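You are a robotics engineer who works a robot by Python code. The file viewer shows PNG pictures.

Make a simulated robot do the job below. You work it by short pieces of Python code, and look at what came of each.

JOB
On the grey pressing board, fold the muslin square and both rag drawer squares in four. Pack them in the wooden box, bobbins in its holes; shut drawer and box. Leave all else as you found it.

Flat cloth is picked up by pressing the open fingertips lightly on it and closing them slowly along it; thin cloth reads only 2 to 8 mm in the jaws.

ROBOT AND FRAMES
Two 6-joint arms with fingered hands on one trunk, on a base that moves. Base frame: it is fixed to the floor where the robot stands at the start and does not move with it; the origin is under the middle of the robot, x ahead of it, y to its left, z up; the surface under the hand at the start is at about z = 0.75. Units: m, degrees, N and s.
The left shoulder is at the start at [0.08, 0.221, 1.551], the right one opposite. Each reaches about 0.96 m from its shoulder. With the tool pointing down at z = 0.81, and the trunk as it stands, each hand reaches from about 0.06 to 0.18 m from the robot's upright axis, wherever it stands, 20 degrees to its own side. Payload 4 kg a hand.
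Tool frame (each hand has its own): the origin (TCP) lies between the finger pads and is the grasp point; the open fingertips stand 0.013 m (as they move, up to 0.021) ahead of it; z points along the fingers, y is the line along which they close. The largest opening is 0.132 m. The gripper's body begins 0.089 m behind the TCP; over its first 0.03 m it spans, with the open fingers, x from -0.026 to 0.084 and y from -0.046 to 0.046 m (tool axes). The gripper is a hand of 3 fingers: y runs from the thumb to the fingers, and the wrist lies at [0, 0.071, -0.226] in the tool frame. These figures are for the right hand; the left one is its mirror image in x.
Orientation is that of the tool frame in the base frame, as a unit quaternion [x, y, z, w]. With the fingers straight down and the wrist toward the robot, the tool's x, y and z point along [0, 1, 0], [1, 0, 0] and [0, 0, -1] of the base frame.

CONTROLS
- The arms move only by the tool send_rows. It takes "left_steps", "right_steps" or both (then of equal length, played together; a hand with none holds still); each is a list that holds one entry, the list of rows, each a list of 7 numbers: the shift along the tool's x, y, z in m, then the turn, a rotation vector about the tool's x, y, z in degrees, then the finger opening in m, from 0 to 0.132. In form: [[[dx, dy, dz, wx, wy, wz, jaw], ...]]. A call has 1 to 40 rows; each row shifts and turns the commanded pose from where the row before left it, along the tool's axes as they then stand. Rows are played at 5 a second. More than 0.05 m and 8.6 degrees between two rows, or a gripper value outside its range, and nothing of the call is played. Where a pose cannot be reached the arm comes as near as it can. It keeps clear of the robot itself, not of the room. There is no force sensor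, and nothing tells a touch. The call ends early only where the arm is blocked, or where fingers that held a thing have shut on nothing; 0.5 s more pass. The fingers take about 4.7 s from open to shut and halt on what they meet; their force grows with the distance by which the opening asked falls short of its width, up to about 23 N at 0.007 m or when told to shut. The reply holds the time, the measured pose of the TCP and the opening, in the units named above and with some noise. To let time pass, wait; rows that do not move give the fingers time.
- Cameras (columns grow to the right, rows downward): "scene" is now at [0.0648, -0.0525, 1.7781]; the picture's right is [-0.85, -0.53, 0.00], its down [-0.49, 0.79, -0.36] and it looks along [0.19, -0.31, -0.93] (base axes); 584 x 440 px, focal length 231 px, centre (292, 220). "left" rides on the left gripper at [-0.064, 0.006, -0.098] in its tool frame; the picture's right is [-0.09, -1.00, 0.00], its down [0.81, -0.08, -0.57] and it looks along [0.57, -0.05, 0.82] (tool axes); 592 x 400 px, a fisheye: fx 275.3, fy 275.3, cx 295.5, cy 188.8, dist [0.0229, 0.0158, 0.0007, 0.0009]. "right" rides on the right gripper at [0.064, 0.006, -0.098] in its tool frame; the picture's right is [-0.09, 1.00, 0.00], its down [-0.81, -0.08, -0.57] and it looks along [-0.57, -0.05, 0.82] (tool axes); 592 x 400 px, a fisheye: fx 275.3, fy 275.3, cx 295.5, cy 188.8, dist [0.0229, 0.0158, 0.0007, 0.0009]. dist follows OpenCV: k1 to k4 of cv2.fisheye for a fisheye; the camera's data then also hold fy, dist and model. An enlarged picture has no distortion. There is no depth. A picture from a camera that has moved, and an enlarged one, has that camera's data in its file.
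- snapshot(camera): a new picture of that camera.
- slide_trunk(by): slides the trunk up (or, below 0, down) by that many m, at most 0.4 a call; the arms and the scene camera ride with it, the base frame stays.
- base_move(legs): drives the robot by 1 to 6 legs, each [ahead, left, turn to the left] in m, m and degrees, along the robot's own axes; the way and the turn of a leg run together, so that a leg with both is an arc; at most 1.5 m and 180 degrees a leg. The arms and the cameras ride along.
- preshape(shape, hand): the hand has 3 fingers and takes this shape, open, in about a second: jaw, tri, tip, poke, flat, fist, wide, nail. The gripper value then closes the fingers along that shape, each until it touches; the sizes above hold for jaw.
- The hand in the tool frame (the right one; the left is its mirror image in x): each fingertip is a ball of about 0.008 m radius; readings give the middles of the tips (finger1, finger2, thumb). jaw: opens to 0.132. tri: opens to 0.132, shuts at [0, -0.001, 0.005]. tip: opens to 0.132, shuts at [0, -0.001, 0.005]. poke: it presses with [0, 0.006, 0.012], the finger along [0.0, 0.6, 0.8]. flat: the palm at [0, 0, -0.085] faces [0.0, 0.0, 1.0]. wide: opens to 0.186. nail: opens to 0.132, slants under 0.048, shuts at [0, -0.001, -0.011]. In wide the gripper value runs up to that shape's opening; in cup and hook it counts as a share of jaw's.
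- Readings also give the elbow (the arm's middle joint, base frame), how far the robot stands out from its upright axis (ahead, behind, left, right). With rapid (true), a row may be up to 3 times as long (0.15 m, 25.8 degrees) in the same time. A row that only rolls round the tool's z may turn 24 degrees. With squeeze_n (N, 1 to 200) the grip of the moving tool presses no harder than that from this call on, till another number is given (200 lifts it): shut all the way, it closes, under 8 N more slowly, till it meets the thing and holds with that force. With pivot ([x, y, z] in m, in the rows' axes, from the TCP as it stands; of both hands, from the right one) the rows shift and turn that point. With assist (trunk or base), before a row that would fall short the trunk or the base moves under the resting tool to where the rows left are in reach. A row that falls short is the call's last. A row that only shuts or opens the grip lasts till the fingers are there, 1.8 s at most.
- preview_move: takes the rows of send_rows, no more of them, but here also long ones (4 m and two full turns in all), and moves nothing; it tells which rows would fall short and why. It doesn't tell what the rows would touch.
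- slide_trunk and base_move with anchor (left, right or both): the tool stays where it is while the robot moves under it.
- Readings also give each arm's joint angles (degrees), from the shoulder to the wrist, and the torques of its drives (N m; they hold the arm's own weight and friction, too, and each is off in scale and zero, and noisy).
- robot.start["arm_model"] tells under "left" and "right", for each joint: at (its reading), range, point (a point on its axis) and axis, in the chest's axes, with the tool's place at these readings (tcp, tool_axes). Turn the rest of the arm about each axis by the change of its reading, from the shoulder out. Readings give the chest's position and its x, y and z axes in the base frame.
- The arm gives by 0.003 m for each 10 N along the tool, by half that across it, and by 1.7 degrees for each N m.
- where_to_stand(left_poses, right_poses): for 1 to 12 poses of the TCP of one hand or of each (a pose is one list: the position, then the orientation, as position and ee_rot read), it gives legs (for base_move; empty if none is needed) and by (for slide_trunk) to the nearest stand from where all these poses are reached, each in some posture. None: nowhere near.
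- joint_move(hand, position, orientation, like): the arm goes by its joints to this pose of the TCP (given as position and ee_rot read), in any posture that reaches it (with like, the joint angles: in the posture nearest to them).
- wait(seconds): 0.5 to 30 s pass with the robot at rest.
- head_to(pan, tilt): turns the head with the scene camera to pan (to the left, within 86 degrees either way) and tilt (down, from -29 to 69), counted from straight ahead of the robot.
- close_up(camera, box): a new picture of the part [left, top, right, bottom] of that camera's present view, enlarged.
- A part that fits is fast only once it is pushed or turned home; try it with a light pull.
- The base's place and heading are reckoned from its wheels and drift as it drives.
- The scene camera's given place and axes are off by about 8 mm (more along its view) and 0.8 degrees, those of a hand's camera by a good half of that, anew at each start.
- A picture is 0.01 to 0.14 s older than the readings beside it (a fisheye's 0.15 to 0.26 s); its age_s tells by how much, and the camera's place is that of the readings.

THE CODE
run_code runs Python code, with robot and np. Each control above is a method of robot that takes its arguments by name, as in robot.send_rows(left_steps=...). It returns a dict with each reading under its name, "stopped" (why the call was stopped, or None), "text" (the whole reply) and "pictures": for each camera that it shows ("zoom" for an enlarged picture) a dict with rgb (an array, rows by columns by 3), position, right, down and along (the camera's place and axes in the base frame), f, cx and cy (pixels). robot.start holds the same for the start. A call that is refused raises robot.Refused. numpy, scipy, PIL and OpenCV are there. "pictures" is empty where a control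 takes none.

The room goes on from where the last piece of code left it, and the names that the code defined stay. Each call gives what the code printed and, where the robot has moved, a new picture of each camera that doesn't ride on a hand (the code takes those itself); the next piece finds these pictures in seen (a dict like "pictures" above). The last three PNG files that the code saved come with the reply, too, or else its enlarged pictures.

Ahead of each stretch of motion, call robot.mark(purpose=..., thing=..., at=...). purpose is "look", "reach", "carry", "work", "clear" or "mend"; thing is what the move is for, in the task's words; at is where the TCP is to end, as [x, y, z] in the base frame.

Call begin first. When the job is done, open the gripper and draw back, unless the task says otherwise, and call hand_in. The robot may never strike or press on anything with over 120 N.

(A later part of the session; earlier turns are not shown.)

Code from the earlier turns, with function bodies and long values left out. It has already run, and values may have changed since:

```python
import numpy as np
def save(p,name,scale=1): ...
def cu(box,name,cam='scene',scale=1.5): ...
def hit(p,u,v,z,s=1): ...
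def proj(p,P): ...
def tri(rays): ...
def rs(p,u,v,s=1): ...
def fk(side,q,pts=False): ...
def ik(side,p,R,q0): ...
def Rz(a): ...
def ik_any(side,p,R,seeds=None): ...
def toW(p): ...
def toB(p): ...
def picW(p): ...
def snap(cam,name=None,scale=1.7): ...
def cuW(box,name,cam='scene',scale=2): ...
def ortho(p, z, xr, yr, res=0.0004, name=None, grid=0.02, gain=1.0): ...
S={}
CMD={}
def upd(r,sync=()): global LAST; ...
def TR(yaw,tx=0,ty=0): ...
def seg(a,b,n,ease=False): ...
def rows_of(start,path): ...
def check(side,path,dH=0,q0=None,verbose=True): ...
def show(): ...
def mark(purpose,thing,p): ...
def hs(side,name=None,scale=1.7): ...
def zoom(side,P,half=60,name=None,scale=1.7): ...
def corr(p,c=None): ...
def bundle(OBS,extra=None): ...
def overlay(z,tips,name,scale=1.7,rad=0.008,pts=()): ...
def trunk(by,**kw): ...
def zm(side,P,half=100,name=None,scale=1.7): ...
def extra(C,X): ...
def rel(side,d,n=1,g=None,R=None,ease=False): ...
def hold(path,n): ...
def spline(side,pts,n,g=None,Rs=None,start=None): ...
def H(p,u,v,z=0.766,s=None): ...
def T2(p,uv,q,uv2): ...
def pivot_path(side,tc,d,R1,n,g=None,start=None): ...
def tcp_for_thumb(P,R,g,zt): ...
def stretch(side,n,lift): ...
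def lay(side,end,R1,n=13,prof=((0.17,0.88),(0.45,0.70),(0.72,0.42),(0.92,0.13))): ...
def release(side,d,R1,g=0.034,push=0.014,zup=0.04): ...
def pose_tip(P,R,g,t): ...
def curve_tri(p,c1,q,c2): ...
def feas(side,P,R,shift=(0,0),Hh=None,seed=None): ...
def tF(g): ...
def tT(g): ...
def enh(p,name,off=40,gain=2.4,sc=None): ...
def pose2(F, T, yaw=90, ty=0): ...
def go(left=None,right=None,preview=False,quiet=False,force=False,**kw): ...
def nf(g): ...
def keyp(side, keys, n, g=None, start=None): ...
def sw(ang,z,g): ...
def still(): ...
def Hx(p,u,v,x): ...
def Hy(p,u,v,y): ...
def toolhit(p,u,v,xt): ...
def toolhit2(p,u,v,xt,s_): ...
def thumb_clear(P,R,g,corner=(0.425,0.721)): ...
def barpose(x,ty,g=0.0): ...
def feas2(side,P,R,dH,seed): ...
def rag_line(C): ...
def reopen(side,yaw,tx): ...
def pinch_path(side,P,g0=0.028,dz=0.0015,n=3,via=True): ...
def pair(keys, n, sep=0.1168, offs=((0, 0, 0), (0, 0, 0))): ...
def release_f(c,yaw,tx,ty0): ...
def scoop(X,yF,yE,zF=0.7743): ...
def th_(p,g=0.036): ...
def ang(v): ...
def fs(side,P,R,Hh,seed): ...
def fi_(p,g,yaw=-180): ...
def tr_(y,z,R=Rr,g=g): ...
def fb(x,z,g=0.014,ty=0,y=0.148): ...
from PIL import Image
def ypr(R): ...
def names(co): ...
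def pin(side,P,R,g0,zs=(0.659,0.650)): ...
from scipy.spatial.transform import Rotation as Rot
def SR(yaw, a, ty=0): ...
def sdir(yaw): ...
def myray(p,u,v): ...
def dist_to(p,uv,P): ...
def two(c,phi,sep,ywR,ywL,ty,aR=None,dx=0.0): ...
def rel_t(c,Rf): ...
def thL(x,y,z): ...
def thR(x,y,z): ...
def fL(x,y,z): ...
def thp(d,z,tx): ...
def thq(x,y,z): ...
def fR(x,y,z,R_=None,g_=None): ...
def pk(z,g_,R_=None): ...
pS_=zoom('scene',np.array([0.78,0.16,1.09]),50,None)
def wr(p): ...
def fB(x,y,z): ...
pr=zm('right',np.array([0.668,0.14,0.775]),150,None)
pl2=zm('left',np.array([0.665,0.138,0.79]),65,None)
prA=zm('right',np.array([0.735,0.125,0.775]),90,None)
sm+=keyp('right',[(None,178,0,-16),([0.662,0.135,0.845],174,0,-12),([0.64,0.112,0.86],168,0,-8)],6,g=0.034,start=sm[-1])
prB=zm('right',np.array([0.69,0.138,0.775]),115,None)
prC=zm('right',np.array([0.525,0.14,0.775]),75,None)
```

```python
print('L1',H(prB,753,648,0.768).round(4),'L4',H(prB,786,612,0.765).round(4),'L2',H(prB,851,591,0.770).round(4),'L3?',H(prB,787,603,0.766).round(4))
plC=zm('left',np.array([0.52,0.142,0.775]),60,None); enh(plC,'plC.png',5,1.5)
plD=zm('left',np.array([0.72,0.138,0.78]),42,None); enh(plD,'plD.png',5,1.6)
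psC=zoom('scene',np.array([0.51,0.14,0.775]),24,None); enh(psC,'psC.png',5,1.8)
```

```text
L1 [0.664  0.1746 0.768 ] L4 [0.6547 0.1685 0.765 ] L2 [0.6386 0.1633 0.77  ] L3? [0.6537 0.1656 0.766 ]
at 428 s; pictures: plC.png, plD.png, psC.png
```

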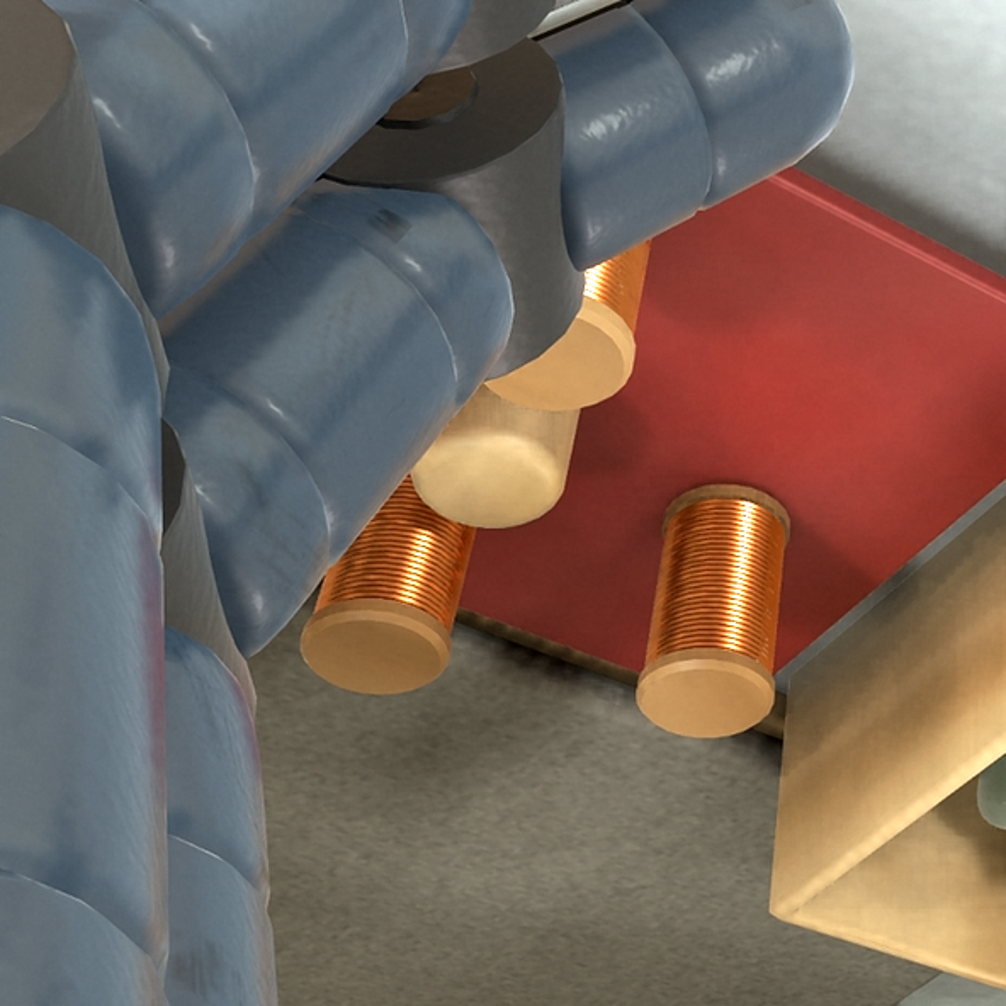

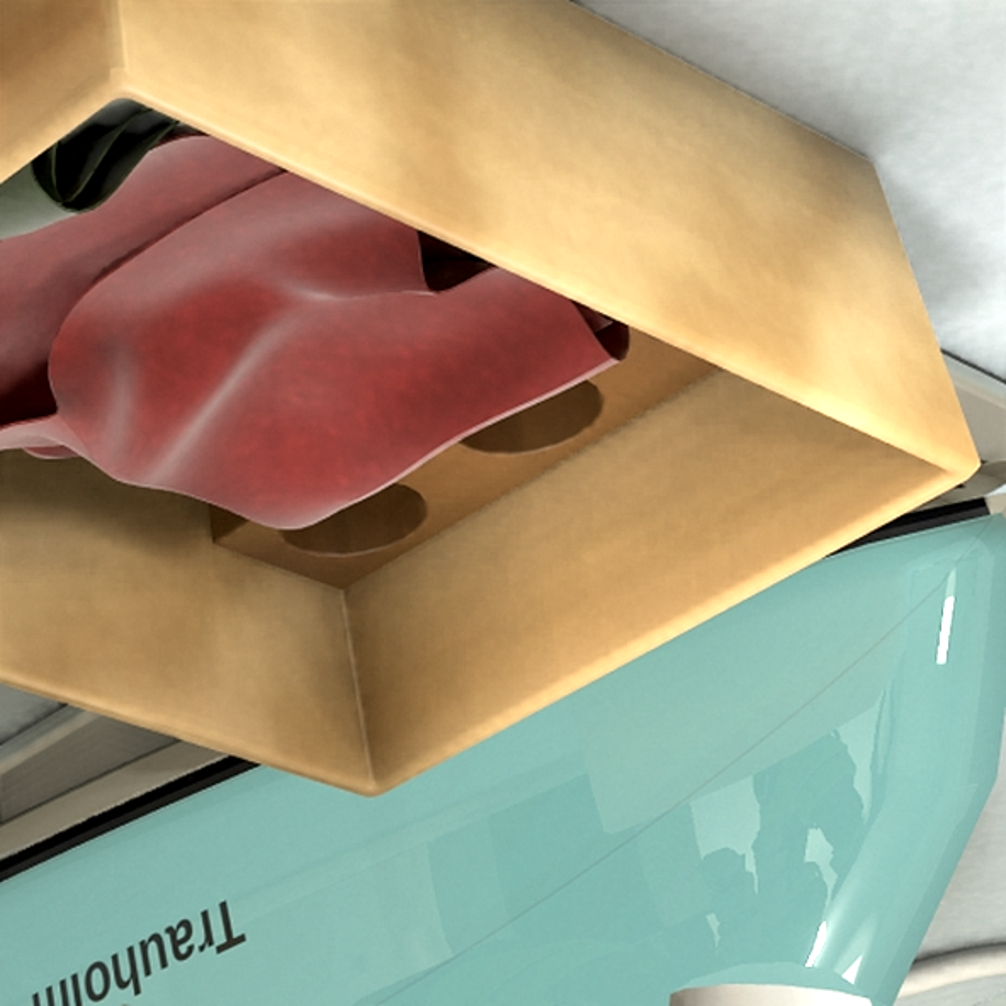

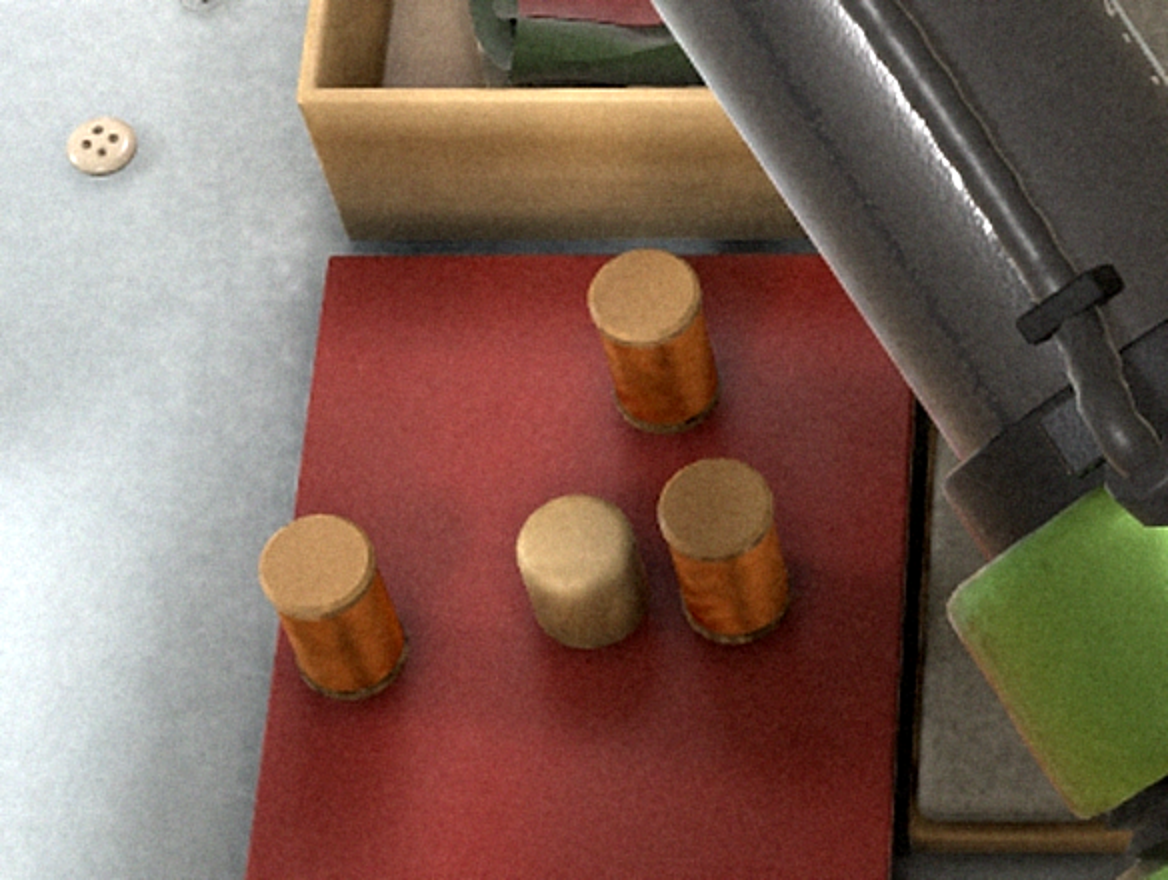

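```python
from scipy.optimize import least_squares
from scipy.ndimage import map_coordinates, gaussian_filter
def scl(p): return 2.0 if p['cam']=='scene' else 1.7
def prj(p,P):
    q=corr(p); w=np.atleast_2d(P)-np.array(q['position'])
    z=w@np.array(q['along']); s=scl(p)
    u=q['cx']+q['f']*(w@np.array(q['right']))/z; v=q['cy']+q['f']*(w@np.array(q['down']))/z
    return np.c_[(u+0.5)*s-0.5,(v+0.5)*s-0.5]
print(prj(prA,H(prA,650,281,0.769)))
def fitc(obs,x0,fix=None):
    def res(v):
        v=v.copy()
        if fix:
            for k,val in fix.items(): v[k]=val
        r=[]
        for p,pts in obs:
            for u,w in pts:
                P=H(p,u,w,v[2]); r.append(np.hypot(P[0]-v[0],P[1]-v[1])-v[3])
        return np.array(r)
    o=least_squares(res,np.array(x0,float),x_scale=0.001); v=o.x.copy()
    if fix:
        for k,val in fix.items(): v[k]=val
    return v.round(4),round(float(np.sqrt(np.mean(o.fun**2))*1000),2)
h1A=[(650,281),(600,302),(579,355),(598,425),(645,475),(700,493),(742,470),(756,410),(735,340),(695,298)]
h1B=[(328,376),(297,393),(289,420),(305,455),(355,479),(385,468),(395,440),(378,400)]
h1D=[(283,538),(300,549),(350,554),(405,540),(427,512),(415,490)]
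h2A=[(735,596),(697,612),(684,655),(705,708),(750,742),(795,752),(830,732),(838,695),(820,645),(780,607)]
h2B=[(405,530),(375,545),(369,565),(385,597),(420,614),(463,570),(440,540)]
h2D=[(470,448),(510,454),(560,444),(595,422),(602,402),(590,385)]
print('h1',fitc([(prA,h1A),(prB,h1B),(plD,h1D)],[0.735,0.101,0.769,0.0115]))
print('h2',fitc([(prA,h2A),(prB,h2B),(plD,h2D)],[0.735,0.138,0.769,0.0115]))
for nm,p_,pts in (('1A',prA,h1A),('1B',prB,h1B),('1D',plD,h1D),('2A',prA,h2A),('2B',prB,h2B),('2D',plD,h2D)): print(nm,fitc([(p_,pts)],[0.735,0.12,0.769,0.0115],{2:0.769}))
print('A top',T2(prC,(235,637),plC,(705,700)),T2(prC,(235,637),psC,(645,296)))
print('B top',T2(prC,(613,445),plC,(375,654)),T2(prC,(613,445),psC,(716,506)))
print('C top',T2(prC,(592,856),psC,(317,564)))
print('knob',T2(prC,(515,608),plC,(487,485)),T2(prC,(515,608),psC,(576,543)))
print('rim inner far-right',T2(prA,(272,272),prB,(163,423)),T2(prA,(272,272),plD,(371,780)),'outer',T2(prA,(233,230),prB,(137,409)),T2(prB,(137,409),plD,(374,797)))
print('wall foot',[H(prA,u,v,0.769).round(4).tolist() for u,v in [(503,238),(748,880)]],H(plD,343,590,0.769).round(4),H(plD,722,371,0.769).round(4))
```

```text
[[649.9695 281.0208]]
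h1 (array([0.7341, 0.1019, 0.7684, 0.0118]), 0.72)
h2 (array([0.7344, 0.1384, 0.7685, 0.0118]), 0.59)
1A (array([0.7328, 0.1022, 0.769 , 0.0116]), 0.24)
1B (array([0.7339, 0.101 , 0.769 , 0.0115]), 0.16)
1D (array([0.7347, 0.1028, 0.769 , 0.0116]), 0.19)
2A (array([0.7335, 0.1383, 0.769 , 0.0116]), 0.15)
2B (array([0.7342, 0.1372, 0.769 , 0.0115]), 0.15)
2D (array([0.7351, 0.1392, 0.769 , 0.0114]), 0.06)
A top (array([0.5563, 0.1287, 0.7949]), 0.1) (array([0.5556, 0.1284, 0.7933]), 1.0)
B top (array([0.5105, 0.1128, 0.7947]), 0.2) (array([0.5098, 0.1124, 0.7933]), 0.9)
C top (array([0.4986, 0.1836, 0.7938]), 1.2)
knob (array([0.5108, 0.1408, 0.7817]), 0.2) (array([0.5101, 0.1402, 0.7803]), 1.3)
rim inner far-right (array([0.7516, 0.0842, 0.7948]), 0.4) (array([0.7492, 0.0846, 0.7975]), 0.4) outer (array([0.7564, 0.0806, 0.7929]), 0.1) (array([0.7536, 0.0801, 0.7972]), 0.9)
wall foot [[0.7476, 0.0847, 0.769], [0.7487, 0.173, 0.769]] [0.7496 0.085  0.769 ] [0.7513 0.1639 0.769 ]
at 428 s; pictures: none, as the robot has not moved
```

```python
bA=[(240,571),(190,590),(160,635),(160,668),(185,692),(225,698),(275,677),(303,635),(298,597),(270,575)]
bB=[(650,359),(600,370),(545,408),(513,460),(518,503),(560,526),(620,513),(680,467),(708,410),(692,372)]
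bC=[(605,798),(560,808),(522,838),(510,868),(530,897),(570,903),(625,885),(660,850),(658,818)]
for nm,pts in (('A',bA),('B',bB),('C',bC)): print(nm,fitc([(prC,pts)],[0.52,0.14,0.792,0.01],{2:0.7925}))
print('A left',fitc([(plC,[(638,690),(650,722),(700,738),(755,725),(774,700),(760,665),(705,651),(655,662)])],[0.555,0.128,0.792,0.01],{2:0.7925}))
print('A foot',fitc([(plC,[(665,515),(690,490),(730,484),(775,498),(791,528)])],[0.555,0.128,0.76,0.01],{2:0.759}))
st0=picW(robot.start['pictures']['scene']); st0['cam']='scene'
Image.fromarray(st0['rgb']).crop((80,80,280,230)).resize((1200,900),Image.LANCZOS).save('st0.png')
for P_,yw in (([0.556,0.1285,0.796],184),([0.51,0.1126,0.796],184),([0.4986,0.1836,0.796],188),([0.4986,0.1836,0.85],188),([0.734,0.102,0.8125],184),([0.734,0.175,0.8125],188),([0.734,0.175,0.835],188)):
    print(P_,end=' ');_=check('left',seg(list(CMD['left']),[np.array(P_),TR(yw),0],3))
```

```text
A (array([0.5562, 0.1297, 0.7925, 0.0107]), 0.31)
B (array([0.5101, 0.1136, 0.7925, 0.0108]), 0.17)
C (array([0.4991, 0.185 , 0.7925, 0.0111]), 0.4)
A left (array([0.5576, 0.1266, 0.7925, 0.0114]), 0.6)
A foot (array([0.5582, 0.1259, 0.759 , 0.0106]), 0.05)
[0.556, 0.1285, 0.796] left ik err 0.0000 min [ -13.    4.    0.  111.  -14.  -90. -165.] max [   1.   10.    0.  128.  -11.  -82. -162.] end [ -13.   10.    0.  111.  -11.  -82. -165.]
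[0.51, 0.1126, 0.796] left ik err 0.0000 min [ -17.    2.    0.  118.  -15.  -91. -162.] max [   1.    4.    0.  131.  -14.  -85. -161.] end [ -17.    4.    0.  118.  -14.  -85. -162.]
[0.4986, 0.1836, 0.796] left ik err 0.0000 min [  -8.    0.    0.  123.  -13.  -90. -167.] max [   4.    1.    0.  131.  -10.  -84. -163.] end [  -8.    0.    0.  123.  -10.  -84. -167.]
[0.4986, 0.1836, 0.85] left ik err 0.0000 min [  -8.    3.    0.  128.  -13.  -94. -169.] max [   4.    5.    0.  132.  -10.  -94. -164.] end [  -8.    5.    0.  128.  -10.  -94. -169.]
[0.734, 0.102, 0.8125] left ik err 0.0000 min [ -12.   12.    0.   71.  -15.  -89. -164.] max [  -0.   37.    0.  118.  -11.  -70. -160.] end [ -12.   37.    0.   71.  -11.  -70. -164.]
[0.734, 0.175, 0.8125] left ik err 0.0000 min [  -5.   12.    0.   74.  -14.  -89. -167.] max [   3.   36.    0.  118.   -9.  -71. -161.] end [  -5.   36.    0.   74.   -9.  -71. -167.]
[0.734, 0.175, 0.835] left ik err 0.0000 min [  -5.   13.    0.   76.  -14.  -90. -167.] max [   3.   37.    0.  118.   -9.  -74. -162.] end [  -5.   37.    0.   76.   -9.  -74. -167.]
at 428 s; pictures: st0.png
```

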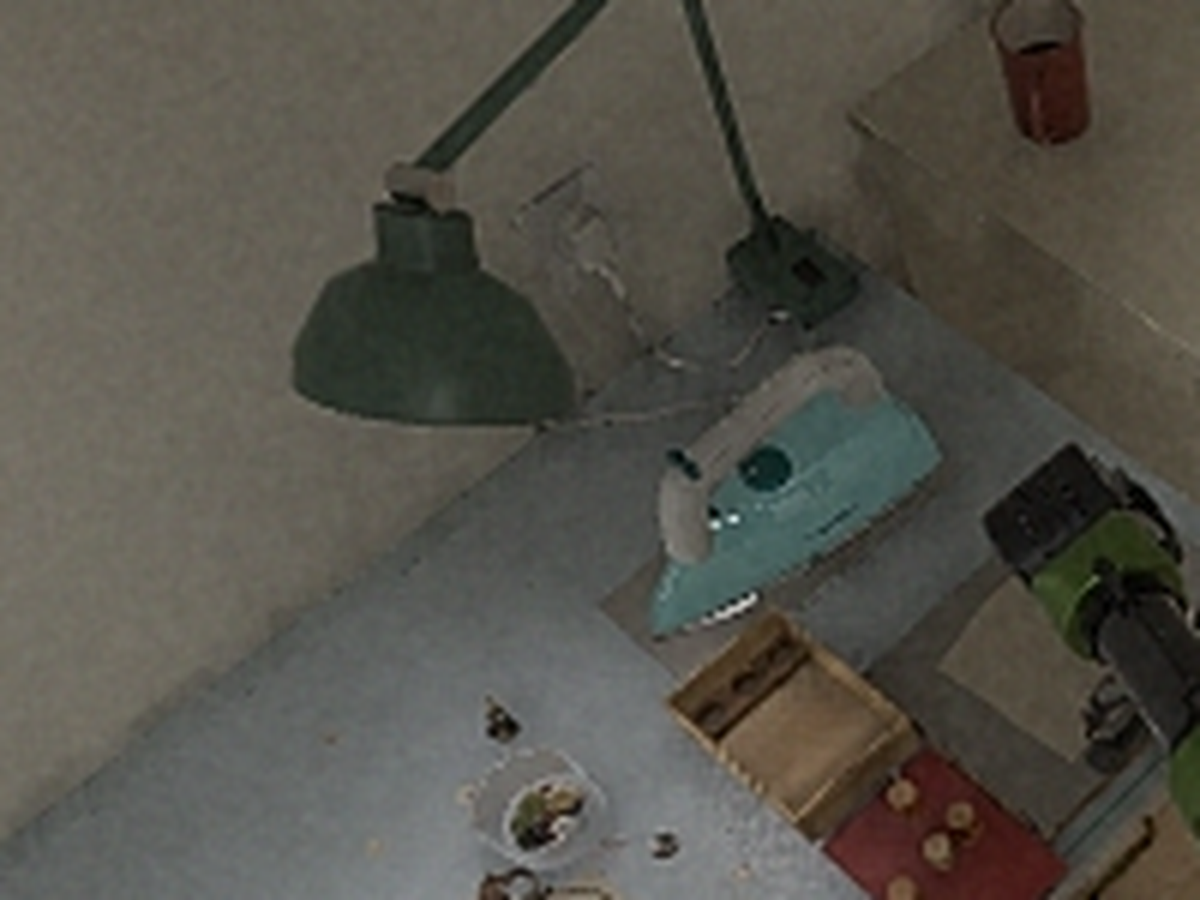

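```python
pn=lambda u,v:((80+(u+0.5)/6)*2-0.5,(80+(v+0.5)/6)*2-0.5)
print('lamp knuckle',T2(st0,pn(422,185),pS_,(715,60)),'rim centre',T2(st0,pn(435,385),pS_,(535,425)),'box corner',T2(st0,pn(667,700),psC,(297,98)) )
def RB(yaw,th): return TR(yaw)@Rot.from_euler('x',th,degrees=True).as_matrix()
print('tool z tilted',RB(158,20)[:,2].round(3),RB(158,-20)[:,2].round(3))
BA=np.array([0.5563,0.1286]); ywA=165
tA=np.r_[BA,0]-0.0017*TR(ywA)[:,1]
hv=keyp('right',[(None,168,0,-8),([0.595,0.121,0.852],166,0,-3),(tA+[0.002,0,0.835],ywA,0,0),(tA+[-0.001,0,0.818],ywA,0,0)],9,g=0.027)
mark('reach','bobbin',tA+[0,0,0.7957])
go(right=hv)
still()
pr=zm('right',np.r_[BA,0.79],75,None); enh(pr,'pr.png',5,1.5)
```

```text
lamp knuckle (array([0.8305, 0.1029, 1.178 ]), 2.0) rim centre (array([0.8025, 0.1707, 1.0943]), 3.6) box corner (array([0.65  , 0.1967, 0.8325]), 62.5)
tool z tilted [ 0.317 -0.128 -0.94 ] [-0.317  0.128 -0.94 ]
t 430.4
left p [0.4792 0.3183 0.874 ] d(mm) [-0.8 -1.7 -1. ] rot [-0.1 -0.1 -0. ] g 0.035 tips [[-0.012, 0.0261, 0.0054], [0.0114, 0.0263, 0.0048], [-0.0001, -0.0271, 0.0038]]
right p [0.5581 0.1279 0.8182] d(mm) [ 1.2 -0.3  0.2] rot [-0.3  0.2 -0. ] g 0.0274 tips [[0.0119, 0.0226, 0.0054], [-0.0122, 0.0219, 0.0049], [0.0004, -0.0236, 0.0038]]
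at 430 s; pictures: scene, pr.png
```

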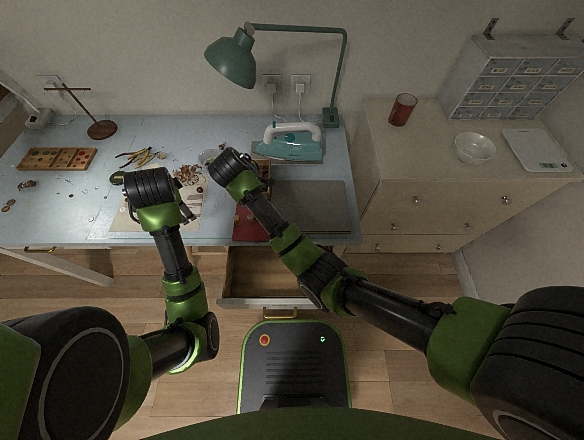

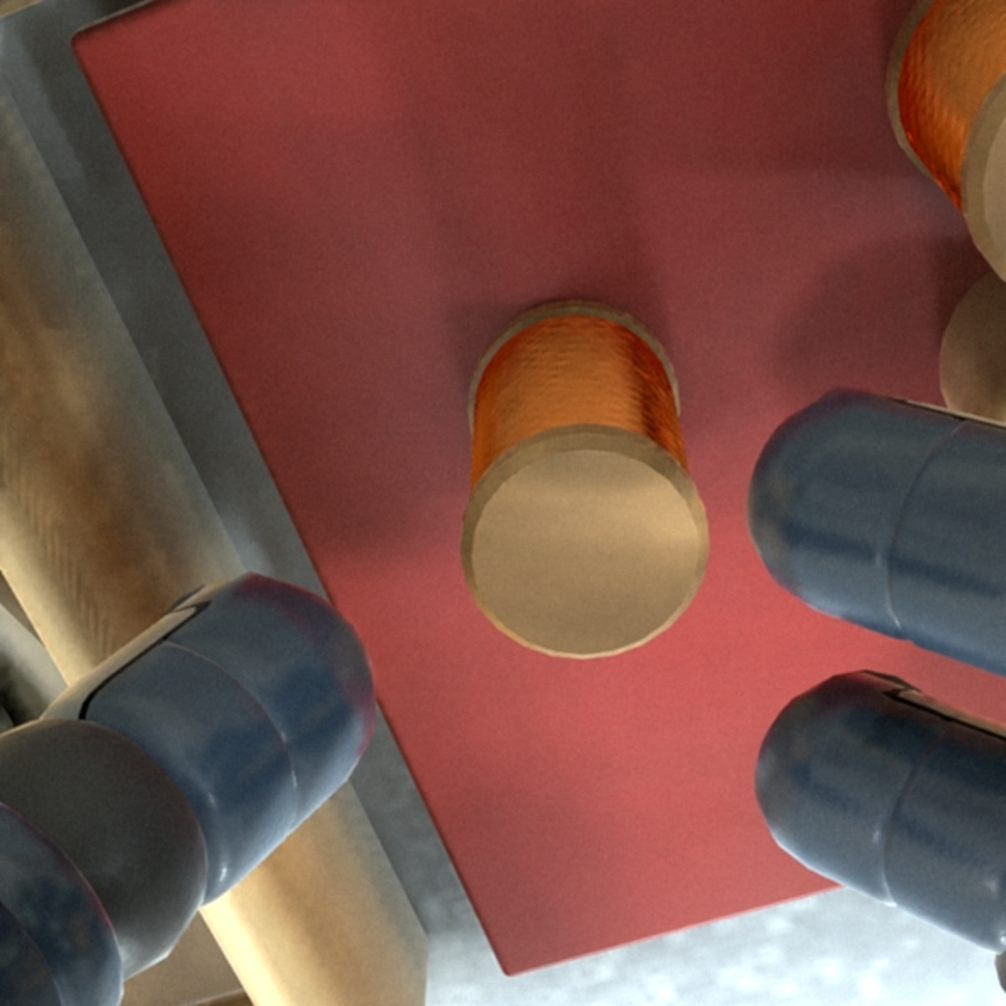

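```python
still()
pr=zm('right',(0.5563,0.1286,0.794),60,None); enh(pr,'a.png',10,1.5)
pl=zm('left',(0.5563,0.1286,0.794),60,None); enh(pl,'b.png',10,1.5)
print(prj(pr,[(0.5563,0.1286,0.794)]),prj(pl,[(0.5563,0.1286,0.794)]))
print(S['right']['p'],S['right']['R'])
```

```text
[[603.9642 528.0188]] [[550.7077 451.1973]]
[0.5581 0.1279 0.8182] [[-0.2595 -0.9657 -0.0031]
 [-0.9657  0.2595 -0.0055]
 [ 0.0061  0.0016 -1.    ]]
at 430 s; pictures: a.png, b.png
```

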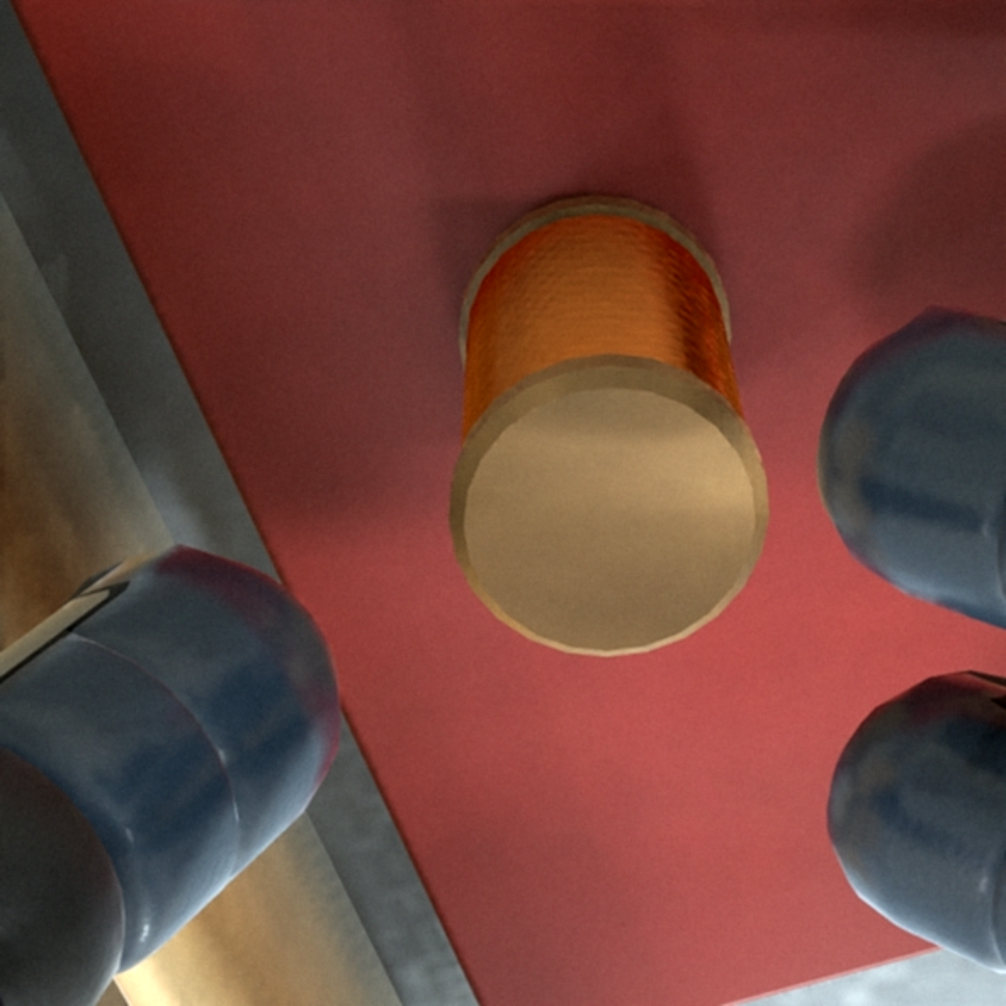

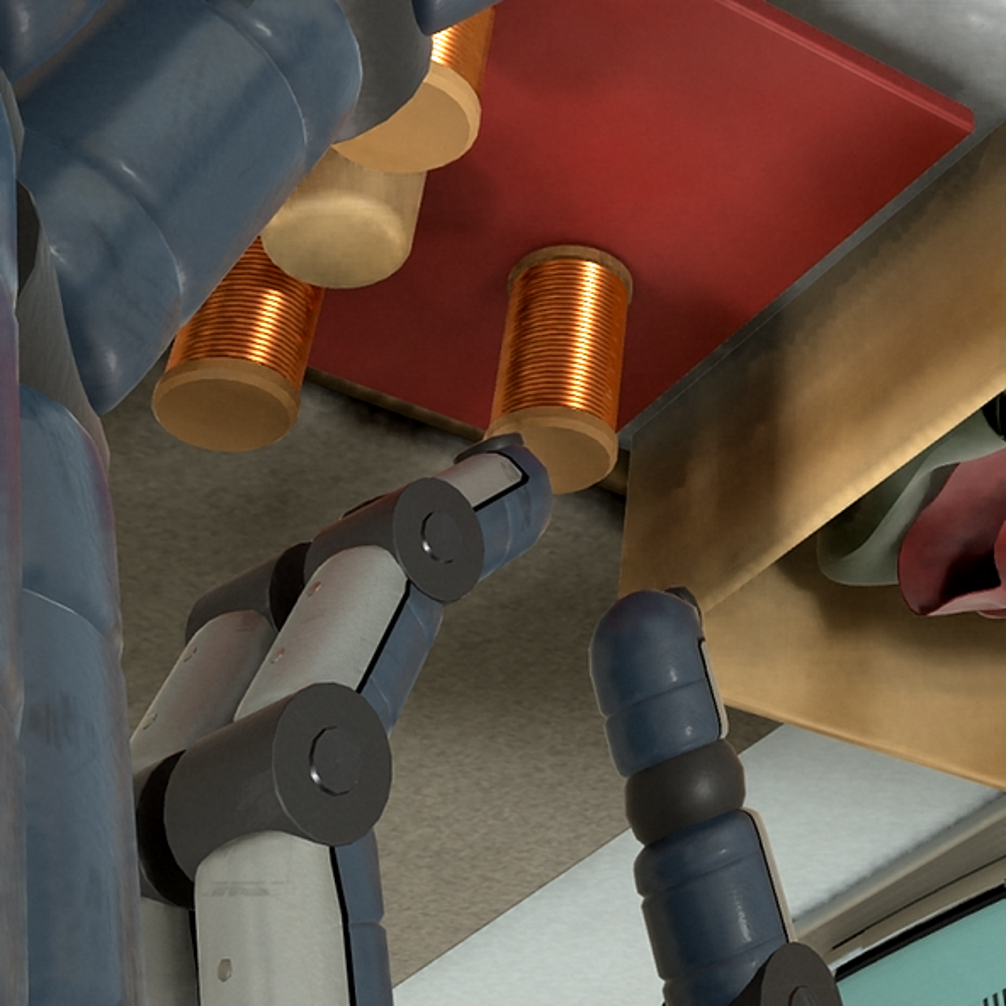

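```python
pts=[(464,515),(756,515),(610,388),(606,651),(510,425),(712,425),(505,608),(712,608)]
for z in (0.793,0.794,0.795,0.796):
    print(z,fitc([(pr,pts)],[0.556,0.128,z,0.0095],{2:z}))
bot=[(461,340),(731,330),(595,196),(500,240),(690,237)]
for z in (0.761,0.762,0.763):
    print(z,fitc([(pr,bot)],[0.556,0.128,z,0.0105],{2:z}))
print(tA,BA)
```

```text
0.793 (array([0.556 , 0.1289, 0.793 , 0.0094]), 0.09)
0.794 (array([0.5559, 0.1284, 0.794 , 0.0093]), 0.09)
0.795 (array([0.5557, 0.1279, 0.795 , 0.0092]), 0.09)
0.796 (array([0.5556, 0.1275, 0.796 , 0.0091]), 0.09)
0.761 (array([0.5559, 0.1286, 0.761 , 0.0103]), 0.13)
0.762 (array([0.5558, 0.1283, 0.762 , 0.0103]), 0.13)
0.763 (array([0.5557, 0.1279, 0.763 , 0.0102]), 0.13)
[0.5579 0.1282 0.    ] [0.5563 0.1286]
at 430 s; pictures: none, as the robot has not moved
```

```python
c=CMD['right']
path=seg(c,(np.array([0.5565,0.1283,0.7957]),c[1],0.027),3,True)
r=go(right=path)
print(S['right']['p'],S['right']['g'])
c=CMD['right']
r=go(right=[(c[0],c[1],0.0)],squeeze_n=6)
print(S['right']['p'],S['right']['g'],S['right']['tips'])
still()
pr=zm('right',(0.5558,0.1284,0.785),70,None); enh(pr,'a.png',10,1.5)
pl=zm('left',(0.5558,0.1284,0.785),50,None); enh(pl,'b.png',10,1.5)
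```

```text
t 431.5
left p [0.4791 0.3183 0.8739] d(mm) [-0.9 -1.7 -1.1] rot [-0.1 -0.1 -0. ] g 0.035 tips [[-0.012, 0.0261, 0.0054], [0.0114, 0.0263, 0.0048], [-0.0001, -0.0271, 0.0038]]
right p [0.5579 0.1286 0.7959] d(mm) [1.4 0.3 0.2] rot [-0.3  0.2 -0. ] g 0.0274 tips [[0.0119, 0.0226, 0.0054], [-0.0122, 0.0219, 0.0049], [0.0004, -0.0236, 0.0038]]
[0.5579 0.1286 0.7959] 0.0274
t 433.0
left p [0.4791 0.3183 0.874 ] d(mm) [-0.9 -1.7 -1. ] rot [-0.1 -0.1 -0. ] g 0.035 tips [[-0.012, 0.0261, 0.0054], [0.0114, 0.0263, 0.0048], [-0.0001, -0.0271, 0.0038]]
right p [0.5578 0.1281 0.7959] d(mm) [ 1.3 -0.2  0.2] rot [-0.3  0.2 -0. ] g 0.0134 tips [[0.0118, 0.0147, 0.0059], [-0.0119, 0.0161, 0.0059], [0.0007, -0.0139, 0.0038]]
[0.5578 0.1281 0.7959] 0.0134 [[ 0.0118  0.0147  0.0059]
 [-0.0119  0.0161  0.0059]
 [ 0.0007 -0.0139  0.0038]]
at 433 s; pictures: scene, a.png, b.png
```

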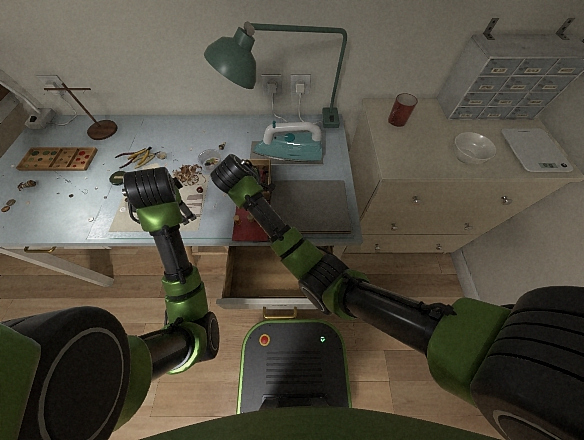

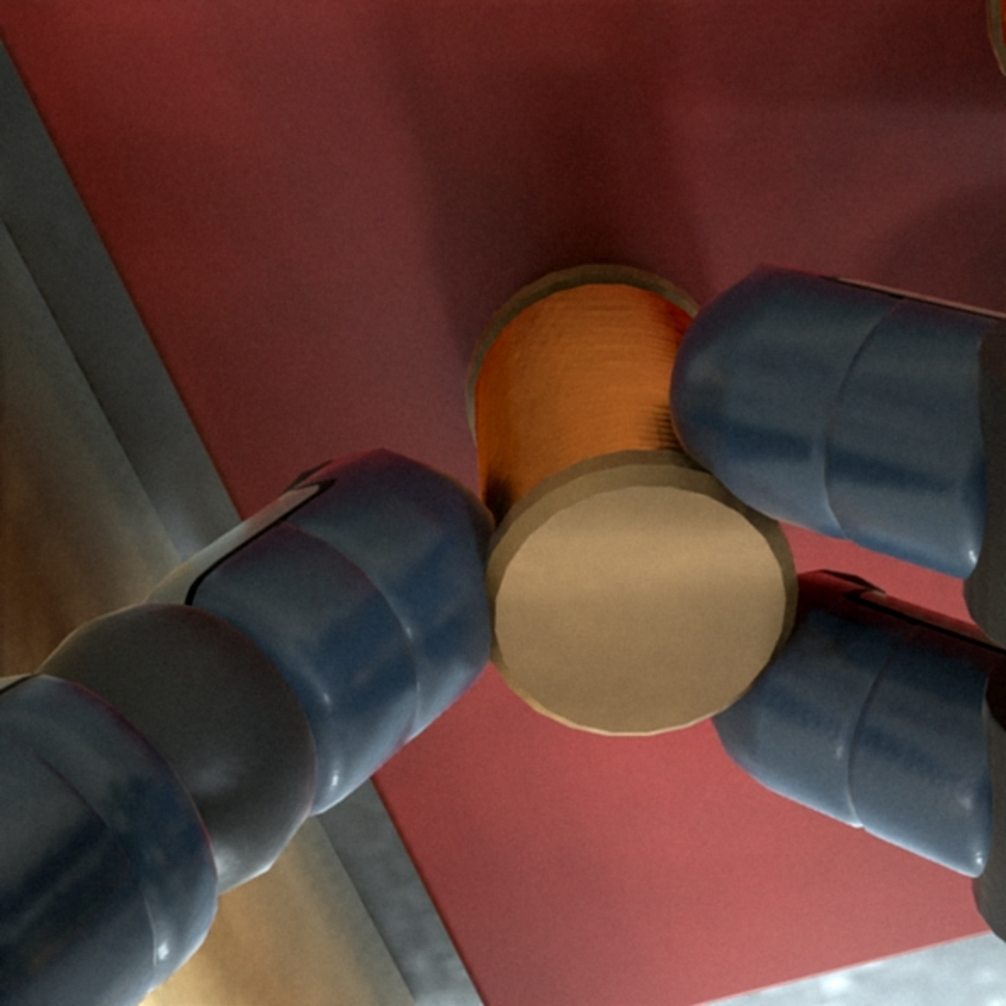

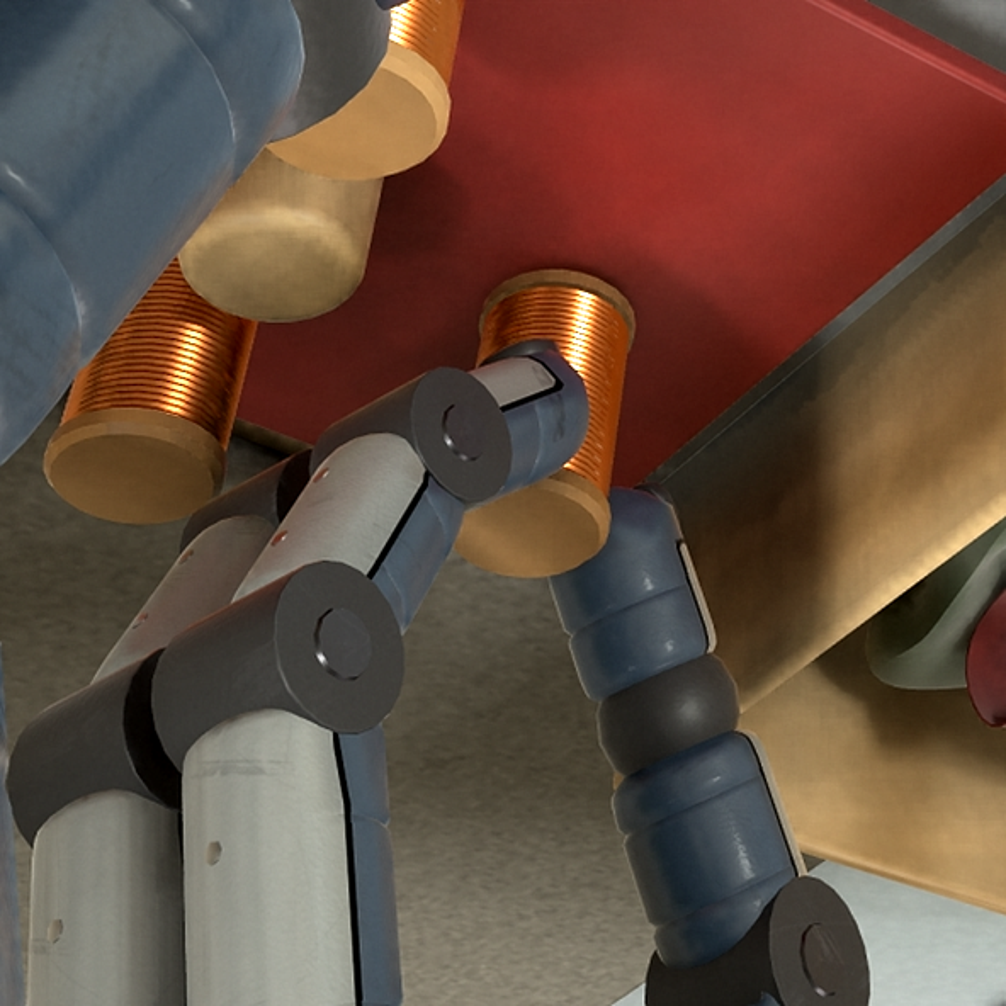

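```python
pts=[(496,610),(785,610),(643,484),(640,733),(540,520),(745,522),(538,695),(745,690)]
for z in (0.793,0.794,0.795):
    print(z,fitc([(pr,pts)],[0.556,0.128,z,0.0095],{2:z}))
bot=[(467,390),(600,265),(505,305),(690,302),(550,274),(655,277)]
for z in (0.761,0.762,0.763):
    print(z,fitc([(pr,bot)],[0.556,0.128,z,0.0105],{2:z}))
```

```text
0.793 (array([0.5544, 0.1316, 0.793 , 0.0096]), 0.11)
0.794 (array([0.5543, 0.131 , 0.794 , 0.0095]), 0.11)
0.795 (array([0.5541, 0.1304, 0.795 , 0.0094]), 0.11)
0.761 (array([0.5558, 0.1297, 0.761 , 0.0103]), 0.08)
0.762 (array([0.5557, 0.1293, 0.762 , 0.0102]), 0.07)
0.763 (array([0.5555, 0.1288, 0.763 , 0.0101]), 0.07)
at 433 s; pictures: none, as the robot has not moved
```

```python
from scipy.interpolate import CubicSpline, PchipInterpolator
def keyb(side,keys,n,g=None,start=None):
    # keys: (pos,yaw,th), first has pos None
    c=start or CMD[side]
    P=np.array([c[0] if k[0] is None else k[0] for k in keys],float); A=np.array([k[1:3] for k in keys],float)
    d=np.linalg.norm(np.diff(P,axis=0),axis=1)+0.001*np.abs(np.diff(A,axis=0)).max(1); d=np.r_[0,np.cumsum(d)]; d/=d[-1]
    cs=PchipInterpolator(d,P); pa=PchipInterpolator(d,A); g1=c[2] if g is None else g
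    ts=np.arange(1,n+1)/n; ts=0.5*ts+0.5*(0.5-0.5*np.cos(np.pi*ts))
    return [(cs(t),RB(*pa(t)),c[2]+(g1-c[2])*t) for t in ts]
Bt=np.array([-0.0005,0.002,0.0369])
def bobp(Pb,yaw,th,Bt_=None): return np.array(Pb,float)-RB(yaw,th)@(Bt if Bt_ is None else Bt_)
H1=np.array([0.734,0.1018,0.769]); H2=np.array([0.7343,0.1383,0.769]); H3=np.array([0.7345,0.175,0.769])
keys=[(None,165,0),((0.558,0.128,0.825),165,0),((0.585,0.125,0.852),164,3),(bobp((0.69,0.108,0.817),160,14),160,14),(bobp((0.727,0.103,0.803),158,18),158,18),(bobp((0.731,0.1025,0.784),158,18),158,18)]
path=keyb('right',keys,15)
check('right',path)
for P,R,g in path: print(P.round(4),(P+R@Bt).round(4),wr((P,R,g)).round(3))
```

```text
right ik err 0.0000 min [ -42.   30.    0.   52.  -51.  -91. -132.] max [ -36.   45.    0.   85.  -33.  -68. -115.] end [ -36.   45.    0.   52.  -51.  -68. -115.]
[0.5567 0.1283 0.8061] [0.5549 0.1293 0.7692] [0.488 0.147 1.032]
[0.5573 0.1281 0.8181] [0.5555 0.1291 0.7812] [0.489 0.147 1.044]
[0.5596 0.1278 0.8304] [0.5578 0.1288 0.7935] [0.491 0.146 1.056]
[0.57   0.1267 0.8443] [0.569  0.1275 0.8073] [0.497 0.147 1.069]
[0.585 0.125 0.852] [0.5851 0.1255 0.815 ] [0.505 0.148 1.074]
[0.6006 0.1228 0.8525] [0.6017 0.123  0.8155] [0.515 0.148 1.072]
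[0.6186 0.12   0.8528] [0.621  0.1198 0.8159] [0.526 0.149 1.069]
[0.6379 0.1168 0.8531] [0.6416 0.1161 0.8163] [0.538 0.149 1.065]
[0.6571 0.1137 0.8532] [0.6621 0.1125 0.8166] [0.55  0.15  1.061]
[0.6751 0.111  0.8533] [0.6813 0.1093 0.8169] [0.562 0.151 1.057]
[0.6916 0.1089 0.8524] [0.6989 0.1067 0.8162] [0.573 0.153 1.052]
[0.7077 0.1072 0.847 ] [0.7161 0.1044 0.8111] [0.583 0.156 1.042]
[0.7173 0.1062 0.8398] [0.7263 0.1031 0.8041] [0.59  0.158 1.033]
[0.7208 0.1058 0.8304] [0.7298 0.1027 0.7947] [0.593 0.157 1.023]
[0.722  0.1056 0.8197] [0.731  0.1025 0.784 ] [0.595 0.157 1.013]
at 433 s; pictures: none, as the robot has not moved
```

```python
mark('carry','bobbin',bobp((0.7337,0.1019,0.769),158,18))
r=go(right=path)
still()
pr=zm('right',(0.73,0.103,0.785),80,None); enh(pr,'a.png',5,2.0)
pl=zm('left',(0.73,0.103,0.785),45,None); enh(pl,'b.png',5,1.8)
print(S['right']['p'],S['right']['g'],S['right']['tips'])
```

```text
t 436.5
left p [0.4792 0.3183 0.8739] d(mm) [-0.8 -1.7 -1.1] rot [-0.1 -0.1 -0. ] g 0.035 tips [[-0.012, 0.0261, 0.0054], [0.0114, 0.0263, 0.0048], [-0.0001, -0.0271, 0.0038]]
right p [0.7231 0.1055 0.8197] d(mm) [ 1.1 -0.1 -0. ] rot [-0.3  0.  -0.3] g 0.0123 tips [[0.0118, 0.0147, 0.0059], [-0.0119, 0.0161, 0.0059], [0.0007, -0.0139, 0.0038]]
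[0.7231 0.1055 0.8197] 0.0123 [[ 0.0118  0.0147  0.0059]
 [-0.0119  0.0161  0.0059]
 [ 0.0007 -0.0139  0.0038]]
at 437 s; pictures: scene, a.png, b.png
```

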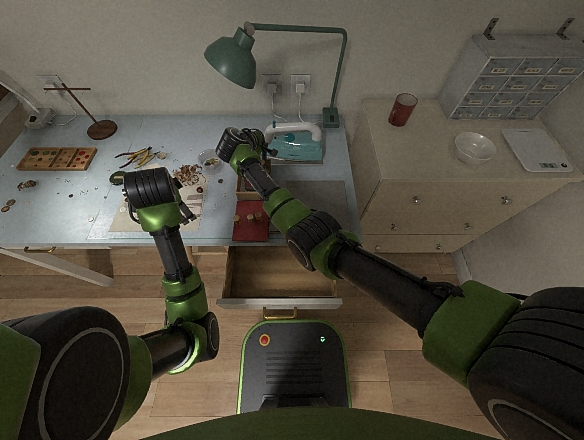

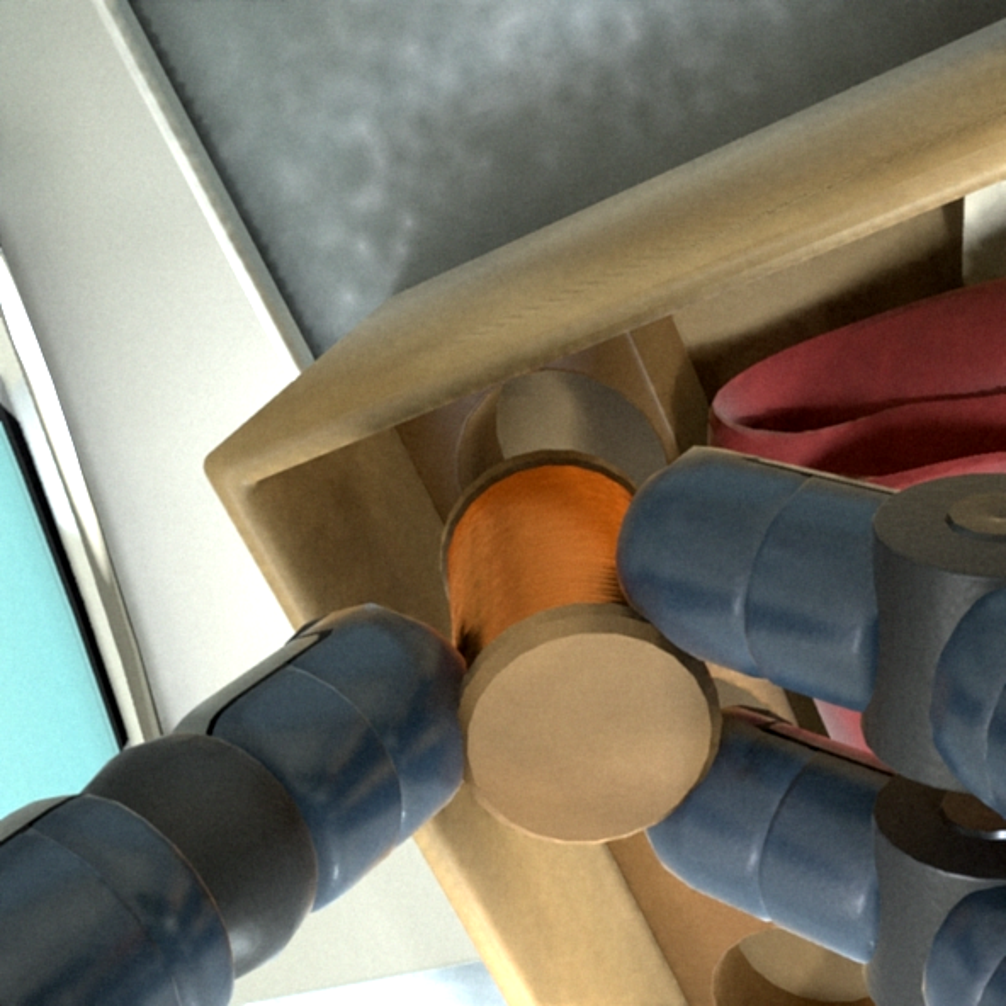

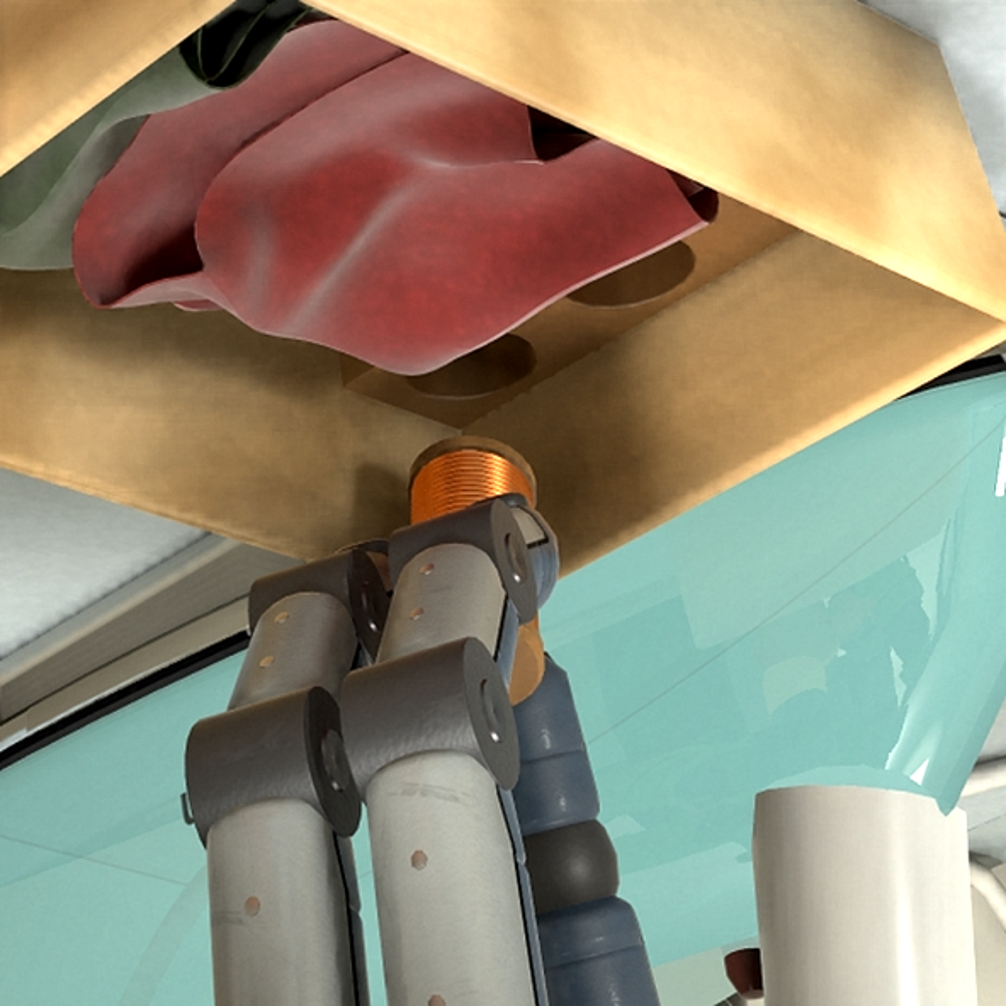

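```python
pr=zm('right',(0.733,0.102,0.777),48,None); enh(pr,'a.png',5,2.4)
pl=zm('left',(0.733,0.102,0.778),20,None); enh(pl,'b.png',5,2.0)
```

```text
at 437 s; pictures: a.png, b.png
```

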